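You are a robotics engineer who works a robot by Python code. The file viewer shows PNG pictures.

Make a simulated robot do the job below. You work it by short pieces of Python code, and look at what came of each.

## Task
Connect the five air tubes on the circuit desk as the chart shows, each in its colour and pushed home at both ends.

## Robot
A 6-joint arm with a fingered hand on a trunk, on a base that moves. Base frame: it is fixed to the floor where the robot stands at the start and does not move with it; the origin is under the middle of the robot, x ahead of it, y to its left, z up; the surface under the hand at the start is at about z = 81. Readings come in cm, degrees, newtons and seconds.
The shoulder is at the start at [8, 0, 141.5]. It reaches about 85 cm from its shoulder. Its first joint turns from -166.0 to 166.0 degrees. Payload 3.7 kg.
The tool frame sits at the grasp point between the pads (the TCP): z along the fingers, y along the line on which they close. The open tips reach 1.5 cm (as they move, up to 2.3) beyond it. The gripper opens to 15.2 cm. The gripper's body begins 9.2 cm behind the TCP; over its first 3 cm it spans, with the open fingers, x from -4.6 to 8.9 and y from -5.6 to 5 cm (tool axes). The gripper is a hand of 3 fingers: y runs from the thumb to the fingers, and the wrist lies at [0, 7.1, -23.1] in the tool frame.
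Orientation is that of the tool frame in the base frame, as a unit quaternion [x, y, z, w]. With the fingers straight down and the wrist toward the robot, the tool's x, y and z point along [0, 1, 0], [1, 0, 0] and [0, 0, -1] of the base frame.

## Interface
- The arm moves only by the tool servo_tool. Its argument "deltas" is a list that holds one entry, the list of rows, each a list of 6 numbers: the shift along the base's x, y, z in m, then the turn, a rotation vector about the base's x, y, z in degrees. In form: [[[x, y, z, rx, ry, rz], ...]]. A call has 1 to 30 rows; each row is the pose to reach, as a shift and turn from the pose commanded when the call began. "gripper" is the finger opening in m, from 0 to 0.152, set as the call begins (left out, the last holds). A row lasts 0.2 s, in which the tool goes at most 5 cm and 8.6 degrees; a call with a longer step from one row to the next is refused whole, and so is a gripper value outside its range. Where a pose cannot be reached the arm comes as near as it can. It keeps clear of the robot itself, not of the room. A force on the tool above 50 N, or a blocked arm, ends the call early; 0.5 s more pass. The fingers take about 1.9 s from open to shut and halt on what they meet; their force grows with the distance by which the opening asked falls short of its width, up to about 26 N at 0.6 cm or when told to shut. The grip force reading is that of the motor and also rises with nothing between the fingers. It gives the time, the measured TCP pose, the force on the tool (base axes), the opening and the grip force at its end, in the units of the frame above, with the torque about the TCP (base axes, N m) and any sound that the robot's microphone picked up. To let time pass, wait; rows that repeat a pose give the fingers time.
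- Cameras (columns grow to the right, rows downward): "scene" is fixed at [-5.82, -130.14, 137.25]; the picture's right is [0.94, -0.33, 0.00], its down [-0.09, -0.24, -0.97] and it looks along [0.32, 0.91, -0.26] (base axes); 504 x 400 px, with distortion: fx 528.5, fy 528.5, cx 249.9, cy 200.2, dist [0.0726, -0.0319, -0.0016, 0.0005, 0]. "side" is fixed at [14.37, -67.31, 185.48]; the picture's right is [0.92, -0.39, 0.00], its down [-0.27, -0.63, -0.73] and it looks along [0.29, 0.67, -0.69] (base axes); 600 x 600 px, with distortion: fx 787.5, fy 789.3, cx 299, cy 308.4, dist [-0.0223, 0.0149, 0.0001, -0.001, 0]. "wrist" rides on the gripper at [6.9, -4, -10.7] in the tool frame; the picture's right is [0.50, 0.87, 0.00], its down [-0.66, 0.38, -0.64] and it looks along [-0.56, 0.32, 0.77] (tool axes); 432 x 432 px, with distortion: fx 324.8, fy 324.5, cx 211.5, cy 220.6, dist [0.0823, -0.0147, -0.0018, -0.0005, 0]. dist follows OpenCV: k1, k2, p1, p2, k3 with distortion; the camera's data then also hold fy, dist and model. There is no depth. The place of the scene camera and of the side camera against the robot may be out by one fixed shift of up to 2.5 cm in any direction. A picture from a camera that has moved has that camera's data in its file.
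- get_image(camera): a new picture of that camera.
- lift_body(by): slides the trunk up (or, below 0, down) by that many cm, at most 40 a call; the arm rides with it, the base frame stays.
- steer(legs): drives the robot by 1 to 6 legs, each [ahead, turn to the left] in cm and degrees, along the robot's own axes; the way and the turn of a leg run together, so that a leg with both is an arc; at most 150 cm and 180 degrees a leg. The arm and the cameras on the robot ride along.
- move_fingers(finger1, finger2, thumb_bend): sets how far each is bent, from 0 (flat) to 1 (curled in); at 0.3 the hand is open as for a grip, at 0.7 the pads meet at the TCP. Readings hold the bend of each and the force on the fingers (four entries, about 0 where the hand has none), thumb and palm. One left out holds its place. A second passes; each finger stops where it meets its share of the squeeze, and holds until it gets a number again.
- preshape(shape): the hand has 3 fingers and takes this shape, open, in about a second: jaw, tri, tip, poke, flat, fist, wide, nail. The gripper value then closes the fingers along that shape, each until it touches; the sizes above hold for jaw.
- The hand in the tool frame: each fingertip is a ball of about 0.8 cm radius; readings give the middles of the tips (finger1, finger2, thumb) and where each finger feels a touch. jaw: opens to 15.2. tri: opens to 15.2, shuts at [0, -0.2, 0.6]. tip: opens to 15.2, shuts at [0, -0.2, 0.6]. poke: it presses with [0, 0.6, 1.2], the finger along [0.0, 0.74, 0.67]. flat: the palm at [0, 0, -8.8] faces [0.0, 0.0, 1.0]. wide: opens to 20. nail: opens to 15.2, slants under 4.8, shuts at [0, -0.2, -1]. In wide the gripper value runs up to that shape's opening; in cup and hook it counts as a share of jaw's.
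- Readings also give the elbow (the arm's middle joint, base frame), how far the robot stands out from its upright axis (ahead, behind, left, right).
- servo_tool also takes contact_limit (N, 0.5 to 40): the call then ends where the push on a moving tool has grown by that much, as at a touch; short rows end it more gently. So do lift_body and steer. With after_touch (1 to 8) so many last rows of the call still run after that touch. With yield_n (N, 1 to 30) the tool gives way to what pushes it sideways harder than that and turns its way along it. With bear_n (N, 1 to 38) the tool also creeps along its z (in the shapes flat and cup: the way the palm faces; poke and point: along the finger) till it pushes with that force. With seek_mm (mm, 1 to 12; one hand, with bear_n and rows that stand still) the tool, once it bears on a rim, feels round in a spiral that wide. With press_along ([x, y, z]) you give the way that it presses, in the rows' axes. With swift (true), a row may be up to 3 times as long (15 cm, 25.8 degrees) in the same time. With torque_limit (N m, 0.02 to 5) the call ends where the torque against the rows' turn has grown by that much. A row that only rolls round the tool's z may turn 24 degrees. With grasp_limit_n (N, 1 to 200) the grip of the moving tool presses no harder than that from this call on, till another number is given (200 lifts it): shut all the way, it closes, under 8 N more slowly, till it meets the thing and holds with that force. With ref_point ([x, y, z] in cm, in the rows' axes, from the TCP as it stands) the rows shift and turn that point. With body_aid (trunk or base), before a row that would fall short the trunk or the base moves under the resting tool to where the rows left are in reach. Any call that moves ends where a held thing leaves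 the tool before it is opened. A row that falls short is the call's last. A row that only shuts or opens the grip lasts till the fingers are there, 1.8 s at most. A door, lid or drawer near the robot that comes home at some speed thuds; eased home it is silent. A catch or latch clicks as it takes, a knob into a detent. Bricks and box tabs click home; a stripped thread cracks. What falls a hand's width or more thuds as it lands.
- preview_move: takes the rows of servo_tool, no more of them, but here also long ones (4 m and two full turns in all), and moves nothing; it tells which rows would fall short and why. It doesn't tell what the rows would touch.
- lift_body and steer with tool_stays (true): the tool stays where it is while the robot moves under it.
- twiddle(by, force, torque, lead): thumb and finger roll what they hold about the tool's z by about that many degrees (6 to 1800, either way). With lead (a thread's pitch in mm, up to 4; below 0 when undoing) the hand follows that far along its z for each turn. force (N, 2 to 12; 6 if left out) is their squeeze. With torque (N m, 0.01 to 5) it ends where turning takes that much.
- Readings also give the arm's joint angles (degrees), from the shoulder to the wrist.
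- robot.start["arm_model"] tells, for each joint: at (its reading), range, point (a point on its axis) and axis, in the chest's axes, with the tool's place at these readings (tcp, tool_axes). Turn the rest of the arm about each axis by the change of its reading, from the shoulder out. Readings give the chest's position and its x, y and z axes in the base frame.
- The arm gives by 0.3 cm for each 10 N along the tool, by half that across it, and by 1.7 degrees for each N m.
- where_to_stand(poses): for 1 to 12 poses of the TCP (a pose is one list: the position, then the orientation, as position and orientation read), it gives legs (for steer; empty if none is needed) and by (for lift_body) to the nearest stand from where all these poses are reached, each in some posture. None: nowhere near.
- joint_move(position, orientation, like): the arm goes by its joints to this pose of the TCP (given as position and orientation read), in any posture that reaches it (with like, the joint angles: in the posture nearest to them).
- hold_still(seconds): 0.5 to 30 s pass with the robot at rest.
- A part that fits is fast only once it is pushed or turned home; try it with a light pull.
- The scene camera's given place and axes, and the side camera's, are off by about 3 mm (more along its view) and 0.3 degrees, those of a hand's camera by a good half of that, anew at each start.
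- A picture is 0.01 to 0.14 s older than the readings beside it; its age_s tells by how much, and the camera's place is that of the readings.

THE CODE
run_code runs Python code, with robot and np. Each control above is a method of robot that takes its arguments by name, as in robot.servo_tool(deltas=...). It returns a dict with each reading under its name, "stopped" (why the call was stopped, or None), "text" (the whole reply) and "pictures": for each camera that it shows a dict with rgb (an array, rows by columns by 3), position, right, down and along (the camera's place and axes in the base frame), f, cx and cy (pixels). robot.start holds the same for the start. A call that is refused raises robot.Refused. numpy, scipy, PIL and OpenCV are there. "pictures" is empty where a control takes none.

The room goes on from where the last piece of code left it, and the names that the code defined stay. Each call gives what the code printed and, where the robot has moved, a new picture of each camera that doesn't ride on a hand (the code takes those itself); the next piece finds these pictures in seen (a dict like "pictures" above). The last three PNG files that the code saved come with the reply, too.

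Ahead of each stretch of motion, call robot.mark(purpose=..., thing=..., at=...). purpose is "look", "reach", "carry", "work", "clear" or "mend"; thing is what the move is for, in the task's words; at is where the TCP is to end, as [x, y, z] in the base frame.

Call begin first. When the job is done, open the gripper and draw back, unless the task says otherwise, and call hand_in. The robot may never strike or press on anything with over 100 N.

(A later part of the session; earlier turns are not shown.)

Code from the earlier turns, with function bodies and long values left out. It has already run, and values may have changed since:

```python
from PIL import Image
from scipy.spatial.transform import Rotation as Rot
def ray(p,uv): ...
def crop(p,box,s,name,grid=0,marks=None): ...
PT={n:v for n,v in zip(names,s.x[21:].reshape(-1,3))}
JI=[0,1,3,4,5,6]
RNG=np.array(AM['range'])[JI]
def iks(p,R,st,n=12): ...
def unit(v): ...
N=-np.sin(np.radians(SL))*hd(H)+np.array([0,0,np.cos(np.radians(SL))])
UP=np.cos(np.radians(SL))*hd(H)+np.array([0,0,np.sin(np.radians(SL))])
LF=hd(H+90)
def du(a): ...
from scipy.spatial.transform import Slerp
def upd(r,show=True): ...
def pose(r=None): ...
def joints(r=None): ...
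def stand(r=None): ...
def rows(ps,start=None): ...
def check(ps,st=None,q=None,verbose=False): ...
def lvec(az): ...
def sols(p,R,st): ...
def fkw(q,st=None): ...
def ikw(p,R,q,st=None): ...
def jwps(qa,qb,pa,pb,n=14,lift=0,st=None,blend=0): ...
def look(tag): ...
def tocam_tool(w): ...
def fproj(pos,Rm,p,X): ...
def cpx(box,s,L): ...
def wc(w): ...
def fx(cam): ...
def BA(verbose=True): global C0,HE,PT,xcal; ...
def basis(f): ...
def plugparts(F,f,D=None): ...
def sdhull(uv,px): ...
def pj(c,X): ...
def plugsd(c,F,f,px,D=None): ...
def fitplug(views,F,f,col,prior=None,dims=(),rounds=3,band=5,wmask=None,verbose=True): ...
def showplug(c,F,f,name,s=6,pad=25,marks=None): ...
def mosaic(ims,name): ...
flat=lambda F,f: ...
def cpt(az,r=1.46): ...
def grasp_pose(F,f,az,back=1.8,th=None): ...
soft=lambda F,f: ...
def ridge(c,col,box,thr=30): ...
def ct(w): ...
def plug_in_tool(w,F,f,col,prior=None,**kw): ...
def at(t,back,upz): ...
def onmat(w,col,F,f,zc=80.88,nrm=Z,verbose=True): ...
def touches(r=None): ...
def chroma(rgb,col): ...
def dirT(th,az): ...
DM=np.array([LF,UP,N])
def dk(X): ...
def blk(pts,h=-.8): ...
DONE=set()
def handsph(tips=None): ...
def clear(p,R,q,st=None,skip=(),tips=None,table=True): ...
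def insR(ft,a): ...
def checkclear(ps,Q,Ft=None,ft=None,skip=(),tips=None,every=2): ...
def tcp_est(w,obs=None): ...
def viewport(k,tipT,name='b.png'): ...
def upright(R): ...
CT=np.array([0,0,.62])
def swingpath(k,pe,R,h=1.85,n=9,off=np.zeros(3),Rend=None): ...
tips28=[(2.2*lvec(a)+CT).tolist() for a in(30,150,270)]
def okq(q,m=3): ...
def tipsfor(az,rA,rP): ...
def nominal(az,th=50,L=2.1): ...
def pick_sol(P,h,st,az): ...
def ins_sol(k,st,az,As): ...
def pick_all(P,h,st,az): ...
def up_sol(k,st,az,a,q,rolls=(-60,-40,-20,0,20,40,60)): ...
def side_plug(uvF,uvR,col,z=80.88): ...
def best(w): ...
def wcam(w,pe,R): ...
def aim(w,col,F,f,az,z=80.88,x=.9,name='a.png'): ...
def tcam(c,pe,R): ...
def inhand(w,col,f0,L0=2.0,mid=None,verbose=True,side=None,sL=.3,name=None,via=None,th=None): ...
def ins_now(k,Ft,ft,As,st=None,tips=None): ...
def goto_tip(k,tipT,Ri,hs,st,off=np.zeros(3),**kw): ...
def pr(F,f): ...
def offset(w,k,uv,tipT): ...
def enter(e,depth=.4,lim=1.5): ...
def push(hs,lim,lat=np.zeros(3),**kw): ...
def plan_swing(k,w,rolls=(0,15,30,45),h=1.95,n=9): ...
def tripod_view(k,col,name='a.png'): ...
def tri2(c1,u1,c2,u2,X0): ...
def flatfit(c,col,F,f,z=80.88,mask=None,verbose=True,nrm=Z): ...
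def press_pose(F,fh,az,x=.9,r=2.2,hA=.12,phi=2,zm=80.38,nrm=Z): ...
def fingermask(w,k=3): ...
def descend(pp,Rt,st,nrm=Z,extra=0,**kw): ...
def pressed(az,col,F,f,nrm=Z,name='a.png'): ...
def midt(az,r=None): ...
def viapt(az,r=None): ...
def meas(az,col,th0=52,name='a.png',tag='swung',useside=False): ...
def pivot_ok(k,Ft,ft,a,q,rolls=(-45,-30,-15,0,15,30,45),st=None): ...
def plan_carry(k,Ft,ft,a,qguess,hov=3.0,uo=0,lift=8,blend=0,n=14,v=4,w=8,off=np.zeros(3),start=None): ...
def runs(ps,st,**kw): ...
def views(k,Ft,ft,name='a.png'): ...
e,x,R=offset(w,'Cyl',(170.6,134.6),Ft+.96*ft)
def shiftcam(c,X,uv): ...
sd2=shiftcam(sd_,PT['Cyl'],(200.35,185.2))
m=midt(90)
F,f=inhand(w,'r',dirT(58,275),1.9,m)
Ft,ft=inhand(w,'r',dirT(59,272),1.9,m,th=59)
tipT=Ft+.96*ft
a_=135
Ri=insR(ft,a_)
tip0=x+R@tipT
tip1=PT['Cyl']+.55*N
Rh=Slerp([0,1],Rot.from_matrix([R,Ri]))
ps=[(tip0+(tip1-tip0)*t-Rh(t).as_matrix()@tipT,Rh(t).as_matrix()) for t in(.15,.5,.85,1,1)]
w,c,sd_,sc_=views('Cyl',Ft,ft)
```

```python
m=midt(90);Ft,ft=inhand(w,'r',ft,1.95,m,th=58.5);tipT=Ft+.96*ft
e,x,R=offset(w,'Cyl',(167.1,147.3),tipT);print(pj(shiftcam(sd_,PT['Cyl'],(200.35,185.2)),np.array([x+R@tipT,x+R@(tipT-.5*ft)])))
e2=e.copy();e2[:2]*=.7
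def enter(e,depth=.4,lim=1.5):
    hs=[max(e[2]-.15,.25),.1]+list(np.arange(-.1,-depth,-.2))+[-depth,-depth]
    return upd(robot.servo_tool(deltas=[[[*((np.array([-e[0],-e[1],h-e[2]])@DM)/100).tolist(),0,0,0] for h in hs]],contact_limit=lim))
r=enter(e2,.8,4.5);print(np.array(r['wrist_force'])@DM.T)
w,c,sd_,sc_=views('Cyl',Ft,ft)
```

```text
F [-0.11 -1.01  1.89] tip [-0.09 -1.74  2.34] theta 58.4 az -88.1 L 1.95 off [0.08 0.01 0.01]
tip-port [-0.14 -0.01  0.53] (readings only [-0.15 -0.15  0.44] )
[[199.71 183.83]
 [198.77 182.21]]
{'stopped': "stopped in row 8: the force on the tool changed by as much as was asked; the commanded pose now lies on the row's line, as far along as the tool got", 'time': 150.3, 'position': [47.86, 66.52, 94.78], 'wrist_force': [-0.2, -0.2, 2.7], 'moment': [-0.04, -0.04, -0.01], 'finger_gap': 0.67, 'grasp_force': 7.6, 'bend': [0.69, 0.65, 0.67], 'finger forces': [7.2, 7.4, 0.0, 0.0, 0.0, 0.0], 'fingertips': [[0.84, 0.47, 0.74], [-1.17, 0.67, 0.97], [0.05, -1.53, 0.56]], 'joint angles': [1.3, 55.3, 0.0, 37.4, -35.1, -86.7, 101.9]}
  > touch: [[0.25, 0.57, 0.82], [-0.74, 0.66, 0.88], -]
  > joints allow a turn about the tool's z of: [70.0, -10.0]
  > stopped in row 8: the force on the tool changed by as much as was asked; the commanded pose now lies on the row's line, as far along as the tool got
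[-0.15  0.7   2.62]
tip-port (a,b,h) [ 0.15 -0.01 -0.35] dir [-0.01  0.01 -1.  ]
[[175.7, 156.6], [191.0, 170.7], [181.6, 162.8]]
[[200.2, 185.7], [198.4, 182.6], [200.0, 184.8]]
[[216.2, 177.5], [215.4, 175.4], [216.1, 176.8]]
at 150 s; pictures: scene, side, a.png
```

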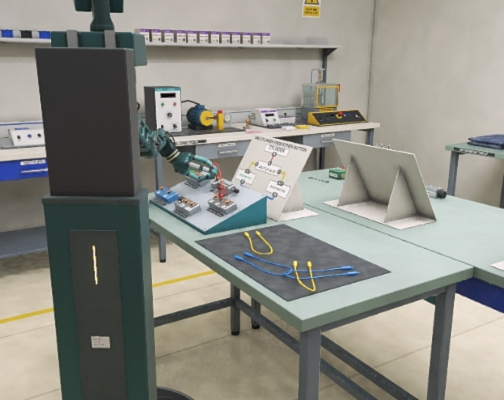

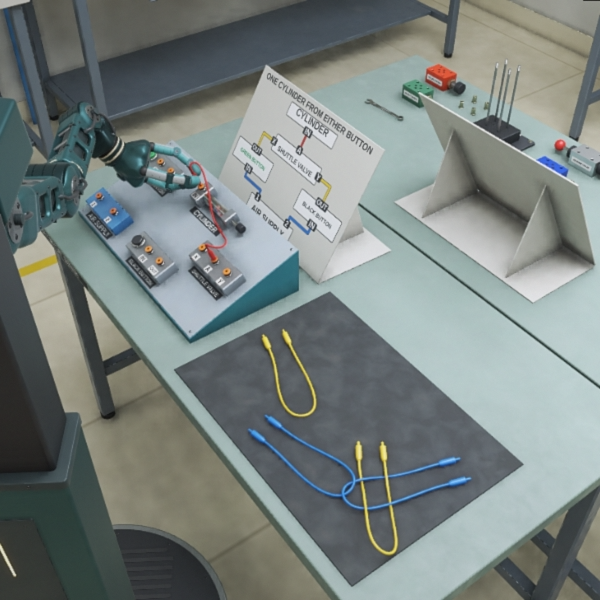

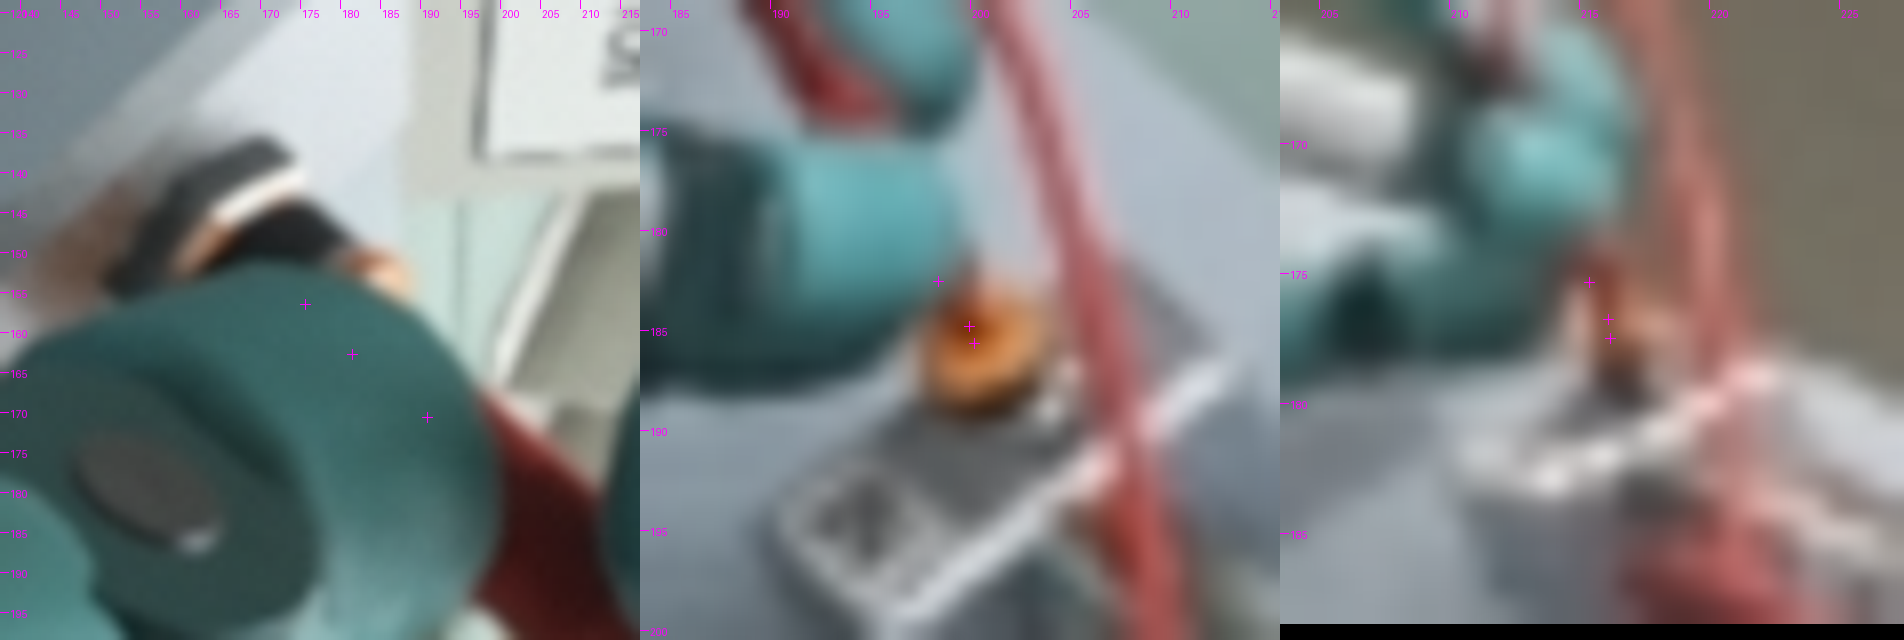

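```python
m=midt(90);Ft,ft=inhand(w,'r',ft,1.8,m,th=58.5)
pe,R=best(w);print('F-port',(pe+R@Ft-PT['Cyl'])@DM.T,'pinch-port',(pe+R@m-PT['Cyl'])@DM.T)
def pivotpath(k,pe,R,m,roll,n=15,bias=.3,left=0):
    v=np.cross(R[:,2],-N);th=np.arccos(R[:,2]@-N)-np.radians(left);c0=pe+R@m;c1=PT[k]+((c0-PT[k])@N-bias)*N;c1=c0+.6*(c1-c0)-.4*bias*N
    wts=np.ones(n);wts[0]=wts[-1]=.35;wts[1]=wts[-2]=.7;out=[]
    for t in np.cumsum(wts)/wts.sum():
        Rr=Rot.from_rotvec(np.radians(roll)*t*N).as_matrix()@Rot.from_rotvec(unit(v)*th*t).as_matrix()@R
        out.append((c0+(c1-c0)*t-Rr@m,Rr))
    return out
ps=pivotpath('Cyl',pe,R,m,-18)
wv,Q=check(ps);checkclear(ps,Q,skip=['Cyl'],every=1)
robot.mark(purpose='work',thing='red tube: push home in cylinder IN',at=ps[-1][0].tolist())
r=upd(robot.servo_tool(deltas=[rows(ps,(pe,R))],bear_n=3.5,press_along=(-N).tolist()))
print(np.array(r['wrist_force'])@DM.T)
w,c,pe,R=tripod_view('Cyl','r')
```

```text
F [-0.31 -0.97  1.86] tip [-0.34 -1.7   2.31] theta 58.4 az -92.6 L 1.88 off [-0.01 -0.02 -0.03]
F-port [ 0.02 -0.16  0.67] pinch-port [ 0.15 -0.12  2.55]
rows 15 worst 0.0 maxstep 5.0 min [   1.   51.   37.  -35. -102.   96.] max [ 24.  56.  71.  30. -87. 102.] end [  24.   51.   71.   30. -101.   99.]
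clear [((0.9, 'box4', 14), 0), ((1.0, 'box4', 14), 1), ((1.2, 'box4', 14), 2), ((1.3, 'box4', 14), 3)]
{'stopped': None, 'time': 153.6, 'position': [48.28, 66.12, 95.45], 'wrist_force': [-0.9, -1.9, 4.2], 'moment': [-0.09, -0.01, -0.01], 'finger_gap': 0.48, 'grasp_force': 8.1, 'bend': [0.7, 0.64, 0.67], 'finger forces': [7.3, 8.8, 0.0, 0.0, 0.0, 0.0], 'fingertips': [[0.64, 0.4, 0.57], [-1.35, 0.74, 1.1], [0.05, -1.53, 0.56]], 'joint angles': [24.2, 50.3, 0.0, 71.5, 29.7, -101.4, 98.9]}
  > touch: [[0.14, 0.48, 0.71], [-0.9, 0.71, 0.95], -]
  > joints allow a turn about the tool's z of: [70.0, -30.0]
[-1.65  0.21  4.39]
centre-port [ 0.59 -0.12  2.27] z [-0.01  0.01 -1.  ]
at 154 s; pictures: scene, side, a.png
```

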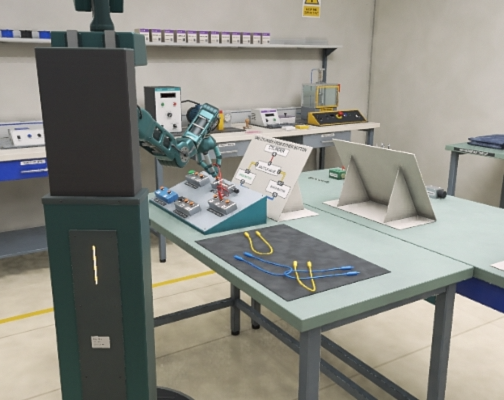

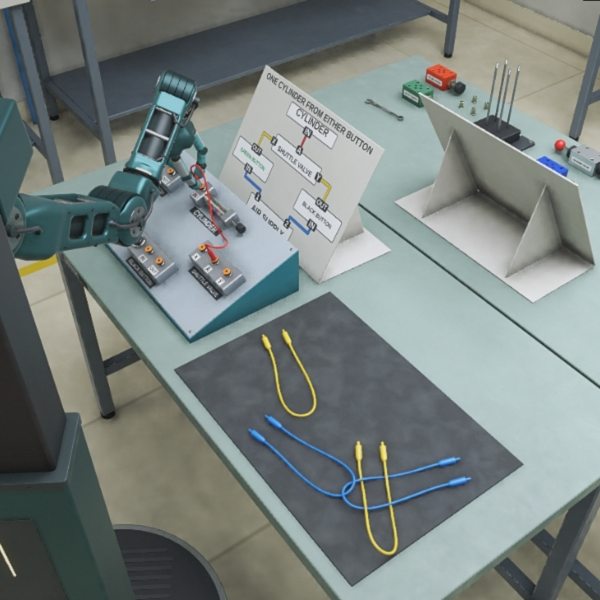

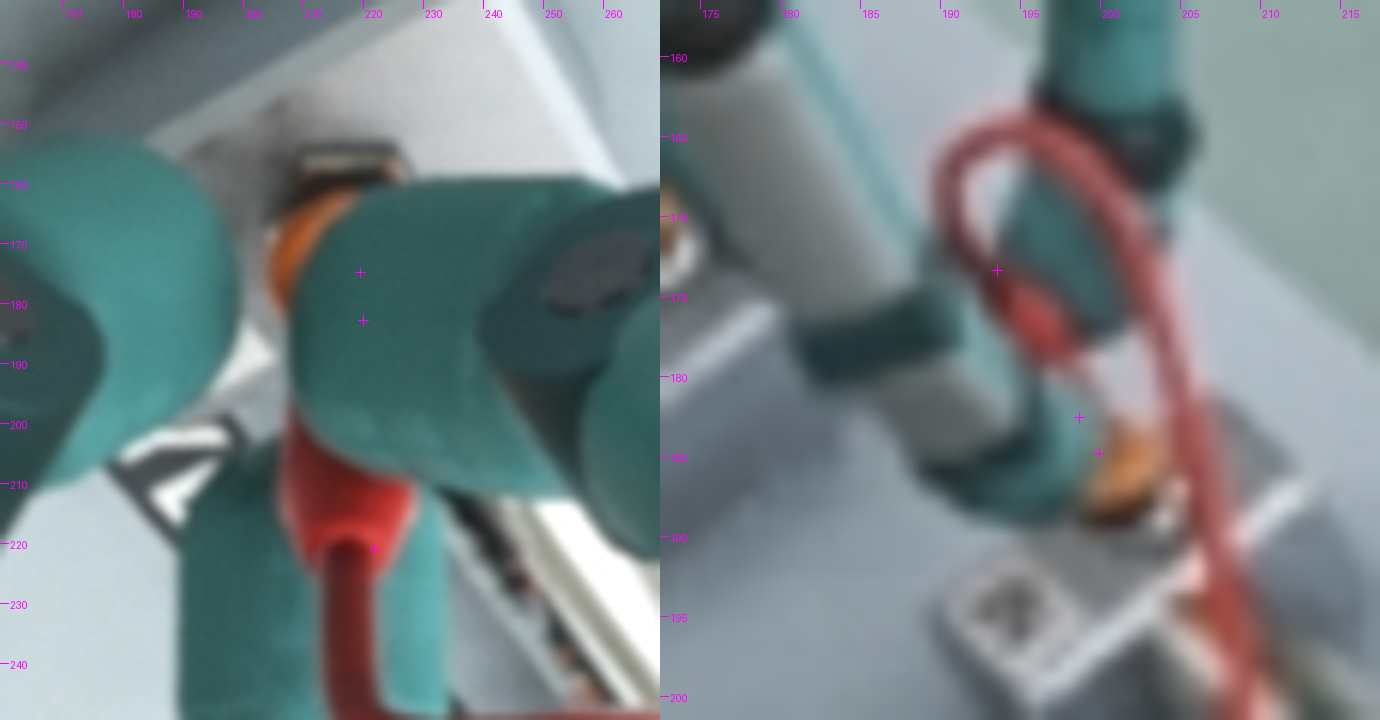

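```python
ax=R.T@(PT['Cyl']-pe);print('port axis in tool',ax,'pinch',midt(90))
sh=R@np.array([ax[0]-0,ax[1]-.5,0]);sh=sh-(sh@N)*N;print(sh@DM.T)
r=upd(robot.servo_tool(deltas=[[[*(sh*t/100).tolist(),0,0,0] for t in(.5,1,1,1,1)]],gripper=0,grasp_limit_n=200))
print(np.array(r['wrist_force'])@DM.T)
w,c,pe,R=tripod_view('Cyl','r');print('port axis in tool',R.T@(PT['Cyl']-pe))
```

```text
port axis in tool [-0.19  0.55  2.9 ] pinch [-0.38  0.59  0.83]
[-0.14 -0.14 -0.  ]
{'stopped': None, 'time': 155.1, 'position': [48.18, 66.25, 95.21], 'wrist_force': [-2.8, 1.7, -0.1], 'moment': [0.03, 0.0, 0.02], 'finger_gap': 0.0, 'grasp_force': 26.2, 'bend': [0.71, 0.7, 0.75], 'finger forces': [0.0, 0.0, 0.0, 0.0, 0.1, 0.1], 'fingertips': [[0.57, 0.24, 0.51], [-0.63, 0.28, 0.74], [-0.07, -0.03, 0.27]], 'joint angles': [24.2, 49.8, 0.0, 72.1, 30.0, -101.4, 98.9]}
  > mean force: [-1.18, -0.17, 0.83]
  > joints allow a turn about the tool's z of: [70.0, -30.0]
[ 2.29 -2.24  0.71]
centre-port [ 0.66 -0.31  2.09] z [-0.  0. -1.]
port axis in tool [-0.05  0.72  2.71]
at 155 s; pictures: scene, side, a.png
```

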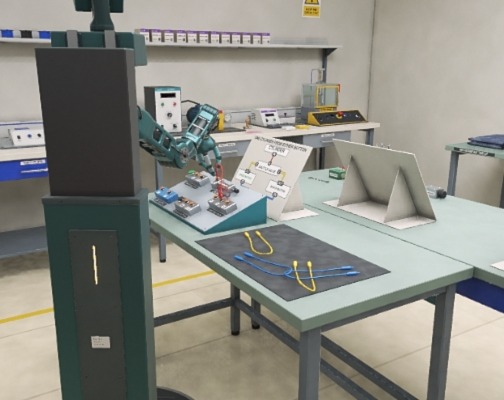

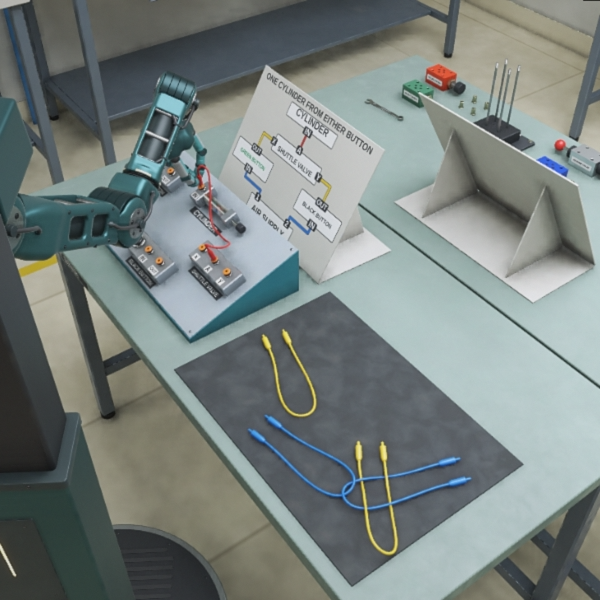

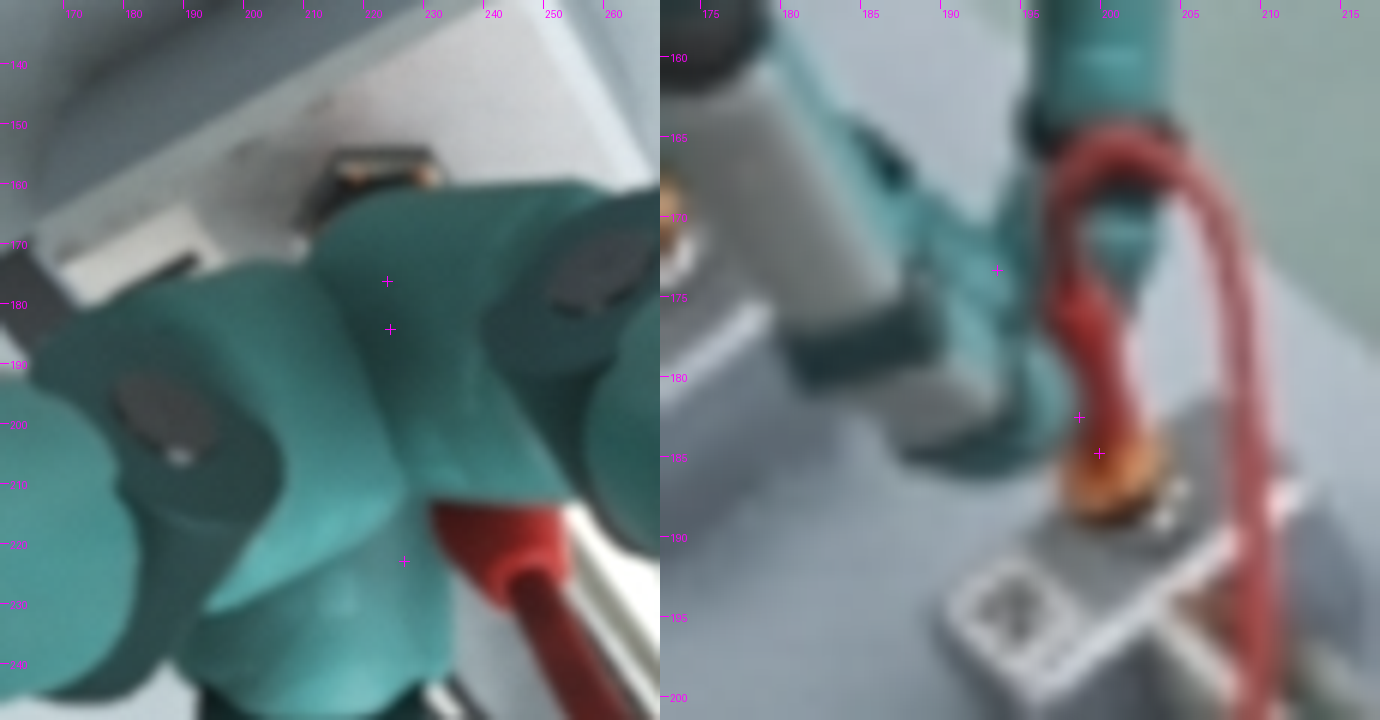

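```python
w=look('beside');pe,R=best(w);c=wcam(w,pe,R);sd_=fx('side');sc_=fx('scene')
sd2=shiftcam(sd_,PT['Cyl'],(200.35,185.2))
Xr,e1=tri2(c,(245.5,226),sd2,(197.7,174.3),PT['Cyl']+3*N);print((Xr-PT['Cyl'])@DM.T,e1,np.linalg.norm(Xr-PT['Cyl']))
def standing(k,col,cams,masks,f0,d0=.6):
    def pr(F,f):
        d=PT[k]-F;return np.tile((d-(d@f)*f)/.07,20)
    F,f=fitplug(cams,PT[k]-d0*f0,f0,col,pr,wmask=masks,band=4,verbose=False)
    print('gap %.2f'%((PT[k]-F)@f),'tilt %.1f'%np.degrees(np.arccos(-f@N)),'lean',(-f@DM.T)[:2]);return F,f
Fw,fw=standing('Cyl','r',[c,sd2],[fingermask(w),fingermask(sd_,1)],unit(PT['Cyl']-Xr))
Ftt,ftt=R.T@(Fw-pe),R.T@fw;print('tool',Ftt,ftt,'at finger height',Ftt+ftt*(.6-Ftt[2])/ftt[2])
for t in np.array(w['tips']):
    d=t-Ftt;s_=d@ftt;print(t,'dist',np.linalg.norm(d-s_*ftt).round(2),'s',s_.round(2))
mosaic([showplug(c,Fw,fw,None,6,25),showplug(sd2,Fw,fw,None,24,8),showplug(sc_,Fw,fw,None,30,7)],'a.png')
Image.fromarray(w['rgb']).resize((864,864),Image.BICUBIC).save('c.png')
crop(sd_,(150,130,270,290),7,'b.png',10)
```

```text
[-0.66  0.51  3.34] [-0.11  0.03  0.26 -0.11] 3.4455283861487125
gap 0.27 tilt 21.2 lean [-0.33  0.14]
tool [-0.06  0.83  2.46] [ 0.03 -0.36  0.93] at finger height [-0.12  1.56  0.6 ]
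[0.57 0.24 0.51] dist 1.43 s -1.58
[-0.63  0.28  0.74] dist 1.26 s -1.42
[-0.07 -0.03  0.27] dist 1.6 s -1.73
at 155 s; pictures: a.png, c.png, b.png
```

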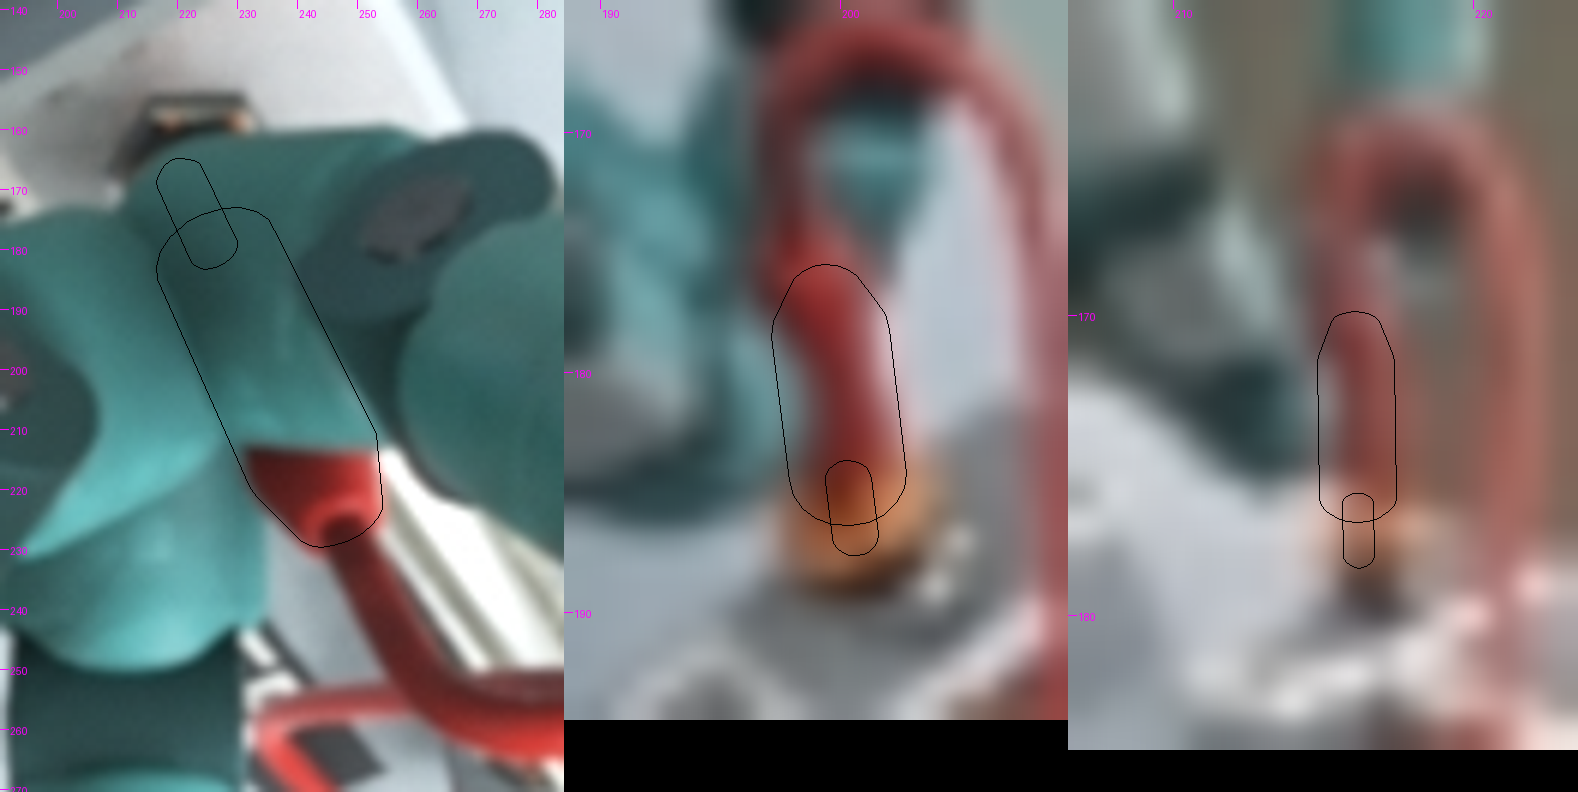

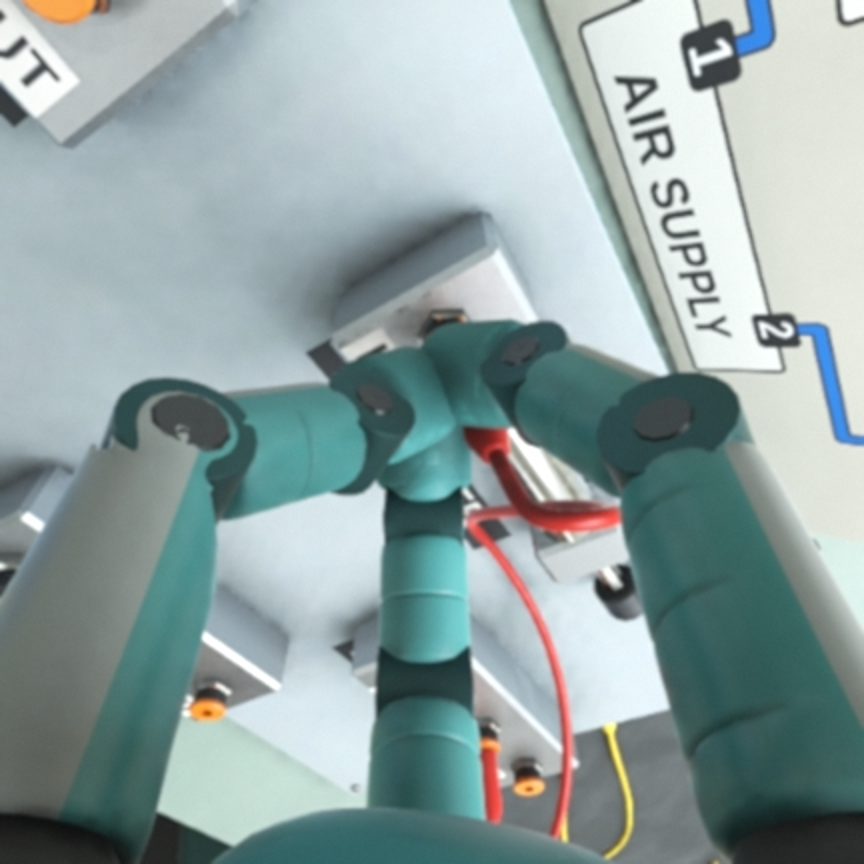

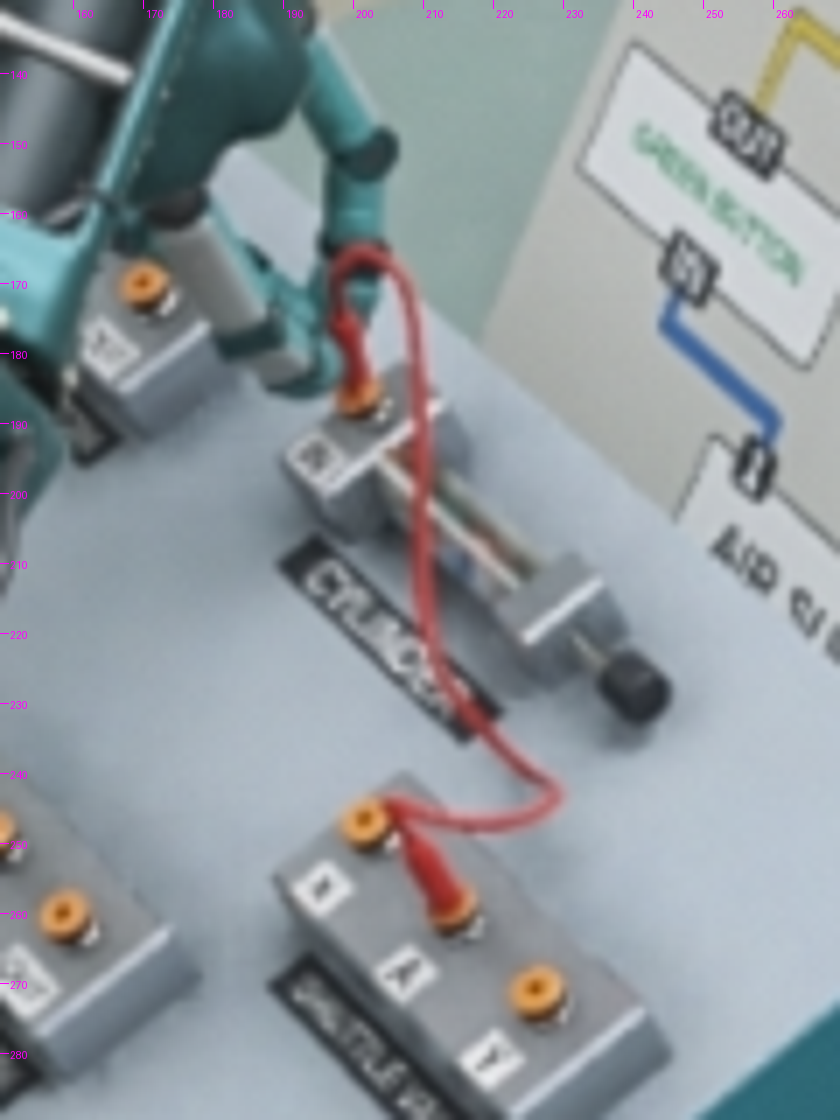

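```python
sp=np.array([(197.7,174.3),(197.6,170),(198.8,167),(201.5,165.6),(204.5,166.8),(207,170),(208.6,175),(209.4,182),(209.6,195)])
wp=np.array([(245.5,226),(252,238),(258,249),(266,256),(280,259),(295,260),(309,258)])
def dense(P,n=200):
    s=np.r_[0,np.cumsum(np.linalg.norm(np.diff(P,axis=0),axis=1))];t=np.linspace(0,s[-1],n);return np.c_[np.interp(t,s,P[:,0]),np.interp(t,s,P[:,1])]
SP=dense(sp);TB=[]
for u in wp:
    o,d=ray(c,u);X=o+np.outer(np.linspace(7,16,300),unit(d));D=np.linalg.norm(pj(sd2,X)[:,None]-SP[None],axis=2);dm=D.min(1)
    loc=[i for i in range(1,299) if dm[i]<=dm[i-1] and dm[i]<=dm[i+1] and dm[i]<.7]
    print(u,[(R.T@(X[i]-pe)).round(1).tolist() for i in loc])
Cn,Rr=handsph(tips28);print(np.c_[Cn,Rr][:7].round(1).tolist())
```

```text
[245.5 226. ] [[0.1, 1.5, -0.7]]
[252. 238.] [[0.1, 1.8, -1.3], [0.1, 1.8, -1.2]]
[258. 249.] [[0.1, 2.0, -1.8]]
[266. 256.] [[0.3, 2.2, -2.2]]
[280. 259.] [[0.6, 2.5, -2.5]]
[295. 260.] [[0.9, 3.0, -2.5], [-0.5, 4.6, -0.7]]
[309. 258.] [[0.7, 4.1, -1.7]]
[[1.9, 1.1, 0.6, 1.0], [2.6, 1.5, -0.6, 1.0], [3.3, 1.9, -1.8, 1.2], [3.8, 2.2, -3.2, 1.0], [4.3, 2.5, -4.6, 1.3], [3.9, 2.2, -6.9, 1.1], [3.4, 1.9, -9.2, 1.2]]
at 155 s; pictures: none, as the robot has not moved
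```

```python
robot.mark(purpose='mend',thing='red tube: grip the standing plug at cylinder IN anew',at=(PT['Cyl']+2.6*N).tolist())
ax=R.T@(PT['Cyl']-pe);tgt=np.array([ax[0]+.03,ax[1]+.35,.12])
L=[np.array([0,-.15,0]),np.array([0,-.2,0]),np.array([0,-.2,0]),np.array([0,-.1,0]),.4*tgt,.85*tgt,tgt,tgt]
r=upd(robot.servo_tool(deltas=[[[*(R@d/100).tolist(),0,0,0] for d in L]],gripper=0.028))
w,c,pe,R=tripod_view('Cyl','r');print('port axis in tool',R.T@(PT['Cyl']-pe))
```

```text
{'stopped': None, 'time': 156.9, 'position': [48.96, 65.3, 95.2], 'wrist_force': [0.0, 0.2, 0.5], 'moment': [0.03, 0.0, -0.01], 'finger_gap': 2.71, 'grasp_force': 0.1, 'bend': [0.63, 0.63, 0.63], 'finger forces': [0.0, 0.0, 0.0, 0.1, 0.1, 0.0], 'fingertips': [[1.94, 1.13, 0.57], [-1.93, 1.11, 0.61], [0.02, -2.2, 0.59]], 'joint angles': [25.5, 49.7, 0.0, 72.4, 30.4, -102.1, 98.1]}
  > joints allow a turn about the tool's z of: [80.0, -30.0]
centre-port [-0.36  0.23  1.92] z [-0.  0. -1.]
port axis in tool [-0.04 -0.44  2.53]
at 157 s; pictures: scene, side, a.png
```

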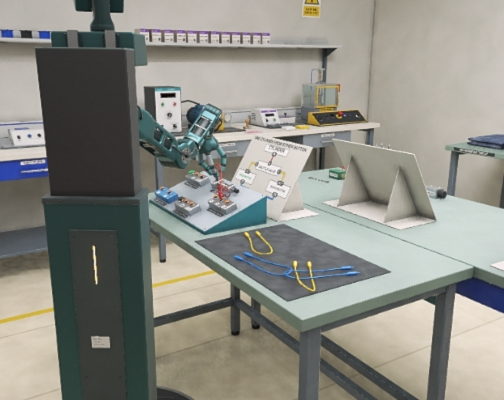

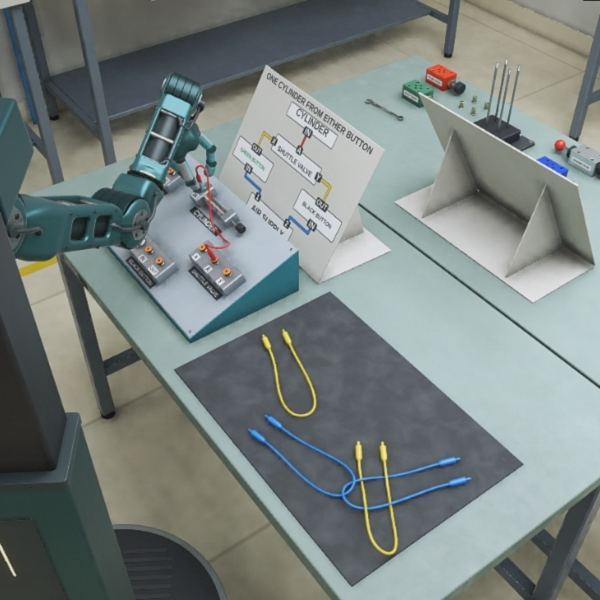

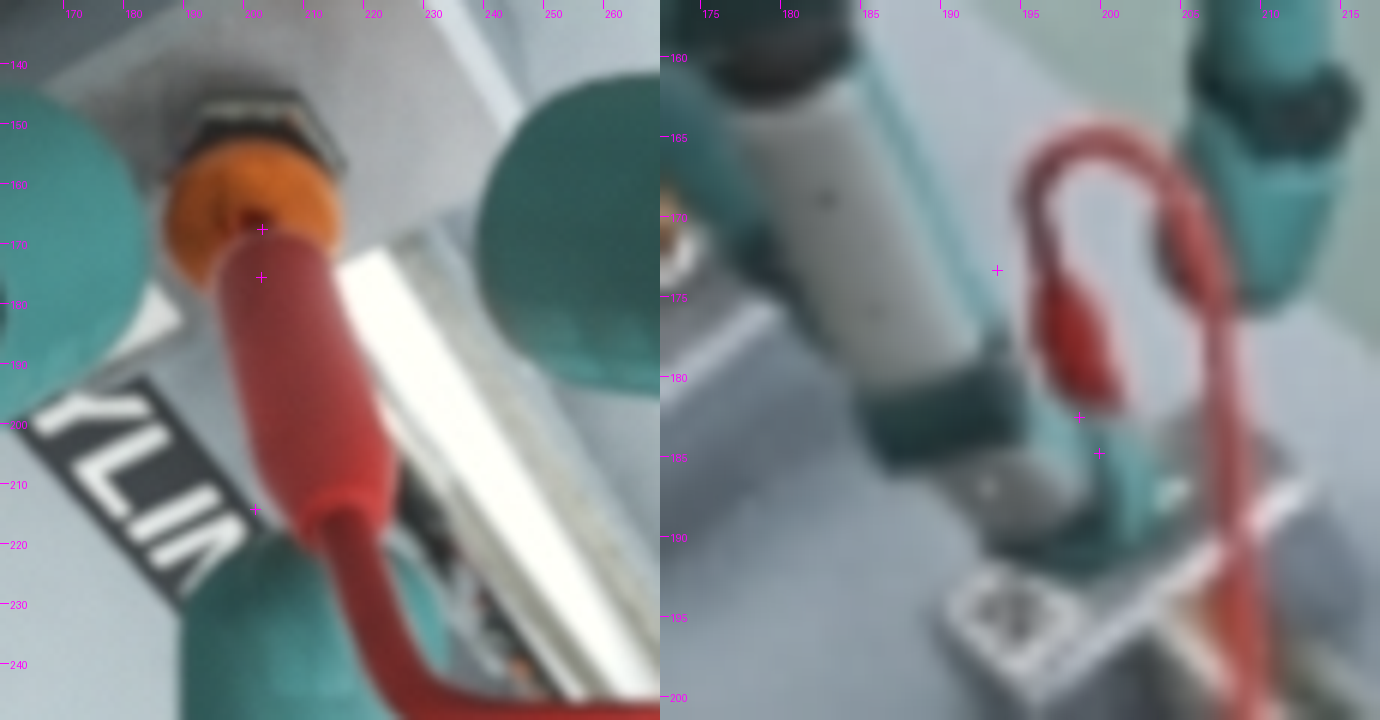

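```python
sd2=shiftcam(fx('side'),PT['Cyl'],(200.35,185.2))
e,x,R=offset(w,'Cyl',(201.3,167),CT);c=wcam(w,x,R)
Fw,fw=standing('Cyl','r',[c,sd2],[fingermask(w),fingermask(sd2,1)],unit(-N+.15*R@np.array([0,-1,0])))
Ftt,ftt=R.T@(Fw-x),R.T@fw;at=Ftt+ftt*(.6-Ftt[2])/ftt[2];print('at finger height',at)
assert np.linalg.norm(at[:2])<.45
sh=-(e[0]*LF+e[1]*UP)
robot.mark(purpose='work',thing='red tube: push home in cylinder IN',at=(PT['Cyl']+1.8*N).tolist())
r=upd(robot.servo_tool(deltas=[[[*((sh*t-.15*t*N)/100).tolist(),0,0,0] for t in(0,0,.2,.6,1,1)]],gripper=0,grasp_limit_n=200))
print(np.array(r['wrist_force'])@DM.T)
w,c,pe,R=tripod_view('Cyl','r');print('port axis in tool',R.T@(PT['Cyl']-pe))
```

```text
tip-port [-0.43  0.29  1.93] (readings only [-0.36  0.23  1.92] )
gap 0.07 tilt 23.8 lean [-0.4   0.04]
at finger height [-0.36  0.28  0.6 ]
Traceback (most recent call last):
  File "code127", line 6, in <module>
    assert np.linalg.norm(at[:2])<.45
           ^^^^^^^^^^^^^^^^^^^^^^^^^^
AssertionError
at 157 s; pictures: none, as the robot has not moved
```

```python
Xr,e1=tri2(c,(215.5,215.7),sd2,(196.6,173.5),PT['Cyl']+3*N);d=Xr-PT['Cyl'];print(d@DM.T,e1,np.linalg.norm(d),np.degrees(np.arccos(unit(d)@N)))
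at=R.T@(PT['Cyl']+d*1.93/(d@N)-x);print(at)
if np.linalg.norm(at[:2])<.4:
    sh=-(e[0]*LF+e[1]*UP)
    robot.mark(purpose='work',thing='red tube: push home in cylinder IN',at=(PT['Cyl']+1.8*N).tolist())
    r=upd(robot.servo_tool(deltas=[[[*((sh*t-.15*t*N)/100).tolist(),0,0,0] for t in(0,0,.2,.6,1,1)]],gripper=0,grasp_limit_n=200))
    print(np.array(r['wrist_force'])@DM.T)
    w,c,pe,R=tripod_view('Cyl','r');print('port axis in tool',R.T@(PT['Cyl']-pe))
```

```text
[-0.42  0.45  3.48] [-0.13  0.03  0.34 -0.12] 3.5340975984809946 10.116825750506354
[ 0.06 -0.19  0.62]
{'stopped': None, 'time': 158.9, 'position': [48.8, 65.58, 94.96], 'wrist_force': [1.3, -1.0, 2.0], 'moment': [-0.06, -0.04, 0.03], 'finger_gap': 0.45, 'grasp_force': 26.1, 'bend': [0.7, 0.69, 0.69], 'finger forces': [24.8, 25.1, 0.0, 0.0, 24.8, 0.1], 'fingertips': [[0.81, 0.53, 0.62], [-0.91, 0.48, 0.64], [0.03, -0.88, 0.59]], 'joint angles': [25.0, 49.6, 0.0, 72.2, 30.1, -101.7, 98.2]}
  > touch: [[0.4, 0.29, 0.59], [-0.64, 0.31, 0.58], [-0.02, -0.44, 0.57]]
  > joints allow a turn about the tool's z of: [70.0, -30.0]
[-1.27  1.66  1.52]
centre-port [-0.11 -0.    1.81] z [-0.    0.01 -1.  ]
port axis in tool [ 0.05 -0.1   2.43]
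at 159 s; pictures: scene, side, a.png
```

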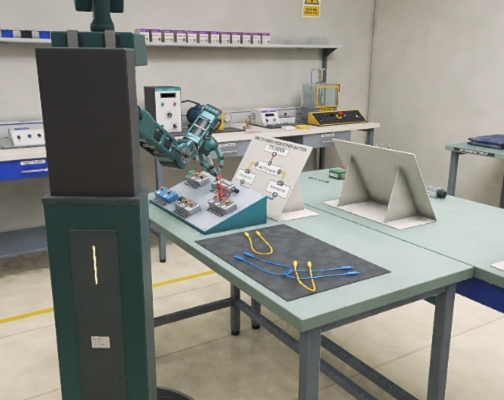

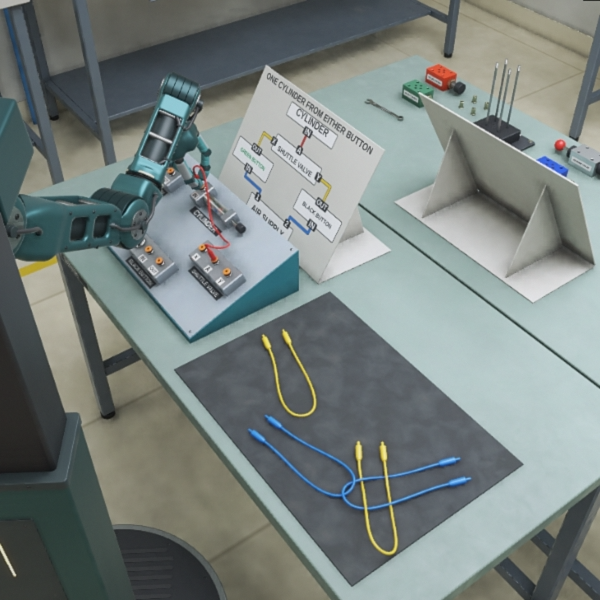

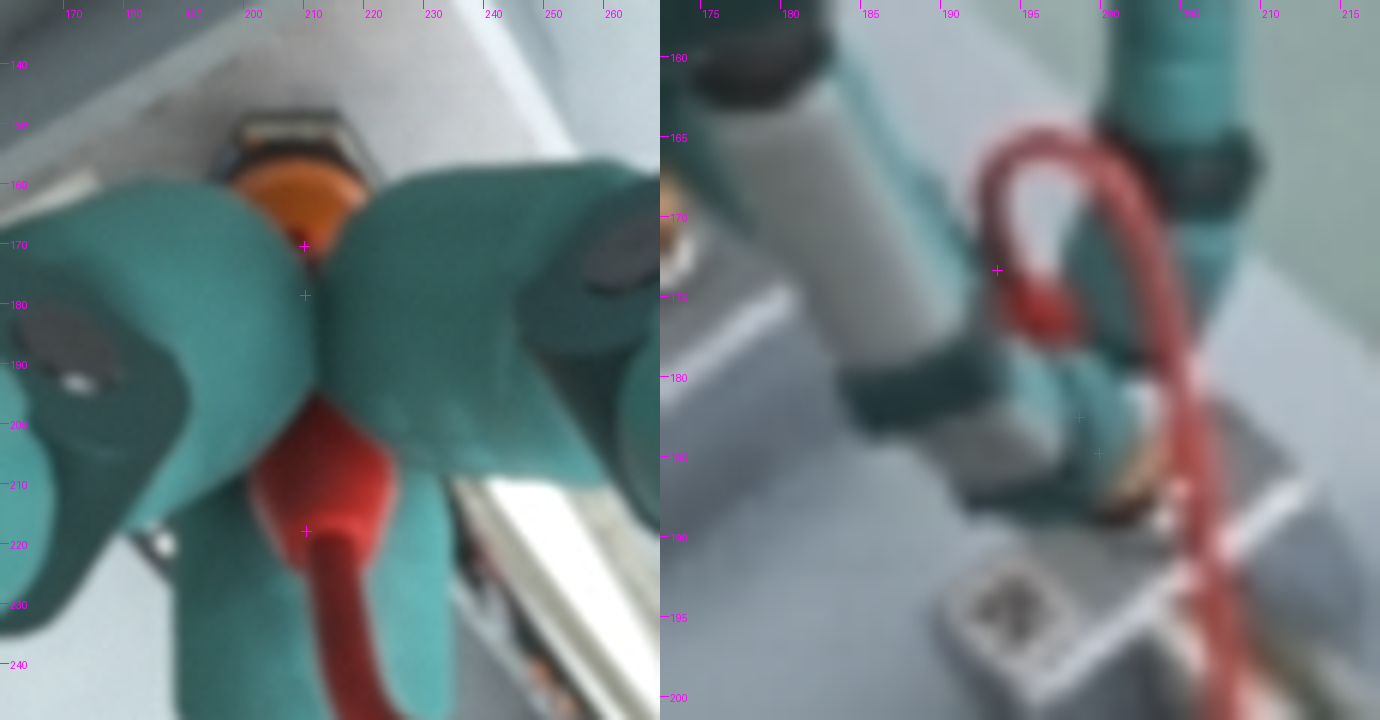

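```python
h0=dk(pe)[0,2]
r=push([-.3,-.7,-1.1,-1.5,-1.8,-2.0,-2.0],26,lat=.08*LF-.05*UP)
print(np.array(r['wrist_force'])@DM.T,'travel',dk(pose()[0])[0,2]-h0)
```

```text
{'stopped': None, 'time': 160.5, 'position': [48.96, 65.85, 94.4], 'wrist_force': [-7.1, -4.5, 19.8], 'moment': [-0.09, -0.03, -0.03], 'finger_gap': 0.57, 'grasp_force': 25.8, 'bend': [0.7, 0.69, 0.69], 'finger forces': [28.6, 30.4, 0.0, 0.1, 28.1, 0.0], 'fingertips': [[0.84, 0.58, 0.47], [-1.01, 0.66, 0.5], [0.04, -0.87, 0.53]], 'joint angles': [25.0, 49.6, 0.0, 69.7, 29.9, -99.1, 96.6]}
  > touch: [[0.48, 0.3, 0.53], [-0.54, 0.34, 0.51], [0.02, -0.46, 0.45]]
  > joints allow a turn about the tool's z of: [70.0, -70.0]
  > heard: snap
[-2.79 -0.68 21.32] travel -0.6578496798504814
at 161 s; pictures: scene, side
```

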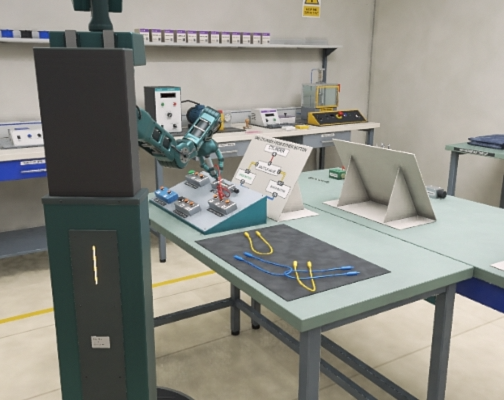

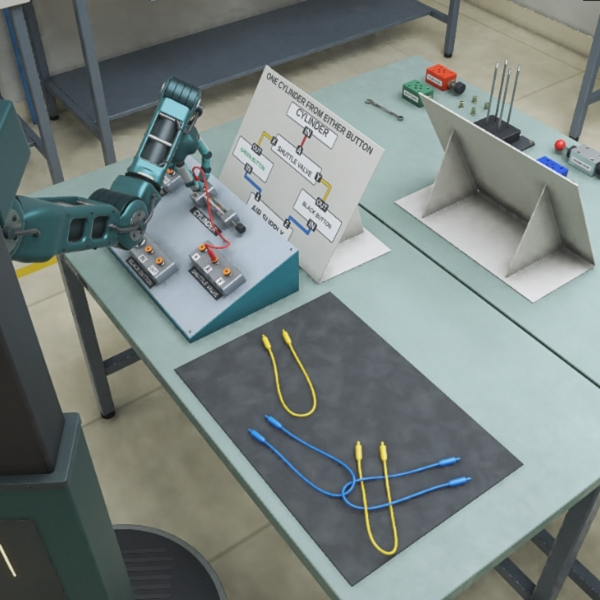

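```python
def pull(k,amt=2.0):
    robot.mark(purpose='work',thing='light pull on the plug in '+k,at=(pose()[0]+.2*N).tolist())
    h0=dk(pose()[0])[0,2]
    r=upd(robot.servo_tool(deltas=[[[*(h*amt*N/100).tolist(),0,0,0] for h in(.3,.6,.85,1,1,1)]]))
    print(np.array(r['wrist_force'])@DM.T,'travel',dk(pose()[0])[0,2]-h0);return r
r=pull('cylinder IN',2.0)
```

```text
{'stopped': None, 'time': 161.8, 'position': [49.03, 65.77, 94.53], 'wrist_force': [4.9, 1.1, -0.7], 'moment': [-0.01, -0.02, 0.0], 'finger_gap': 0.54, 'grasp_force': 25.5, 'bend': [0.7, 0.69, 0.69], 'finger forces': [25.0, 24.9, 0.1, 0.1, 24.7, 0.1], 'fingertips': [[0.84, 0.58, 0.47], [-1.01, 0.66, 0.5], [0.01, -0.92, 0.6]], 'joint angles': [24.9, 49.5, 0.0, 71.5, 29.9, -101.1, 97.9]}
  > mean force: [3.7, 0.96, -1.2]
  > touch: [[0.51, 0.31, 0.53], [-0.64, 0.28, 0.54], [0.03, -0.34, 0.59]]
  > joints allow a turn about the tool's z of: [70.0, -30.0]
[-0.03  4.48 -2.38] travel 0.10498727080529346
at 162 s; pictures: scene, side
```

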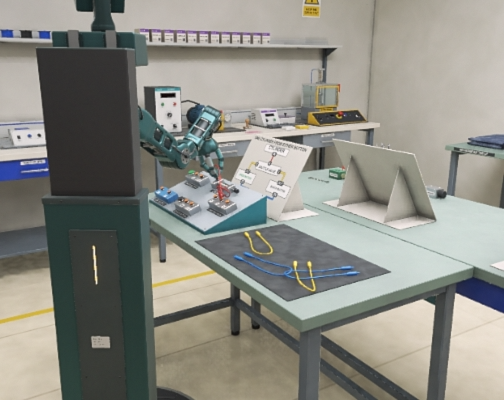

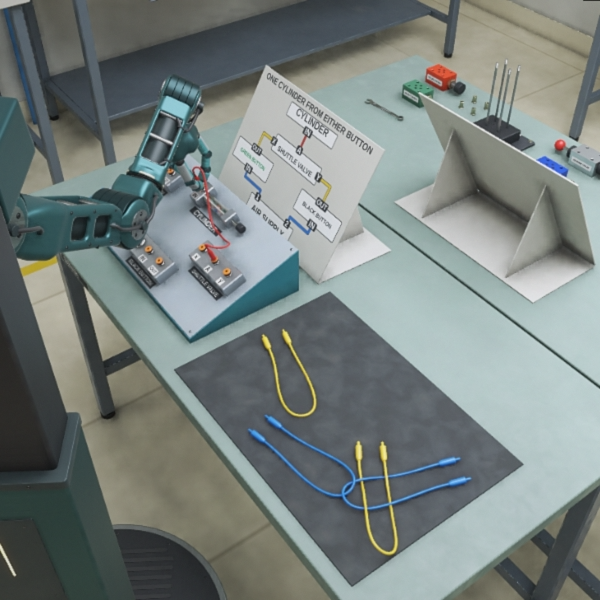

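```python
DONE.add('Cyl')
print(robot.start['arm_model']); print(RNG,JI)
import time;t0=time.time();p,R=pose();print(iks(p,R,stand()),time.time()-t0)
```

```text
{'at': [-53.25, 70.68, 0.0, 17.11, 33.42, -110.77, 58.9], 'range': [[-164.0, 164.0], [-66.0, 124.0], [0.0, 0.0], [2.0, 147.0], [-164.0, 164.0], [-115.0, 55.0], [-172.0, 172.0]], 'point': [[8.0, -0.03, 9.83], [8.0, -0.03, 0.01], [13.78, 7.72, -3.38], [27.96, 26.71, -7.97], [32.89, 33.31, -11.8], [43.53, 47.56, -12.48], [39.03, 47.56, -17.84]], 'axis': [[0.0, 0.0002, -1.0], [0.8013, -0.5983, -0.0001], [0.0, 0.0, 0.0], [0.8013, -0.5983, -0.0001], [0.5978, 0.8007, -0.0384], [0.6561, -0.5163, -0.5504], [-0.6426, 0.0002, -0.7662]], 'slides': [False, False, False, False, False, False, False], 'tcp': [36.46, 47.57, -35.54], 'tool_axes': [[-0.0001, 1.0, 0.0004], [1.0, 0.0001, 0.0002], [0.0002, 0.0004, -1.0]]}
[[-164.  164.]
 [ -66.  124.]
 [   2.  147.]
 [-164.  164.]
 [-115.   55.]
 [-172.  172.]] [0, 1, 3, 4, 5, 6]
[array([  25.12,   49.78,   70.76,   30.08, -100.67,   97.6 ])] 0.23100852966308594
at 162 s; pictures: none, as the robot has not moved
```

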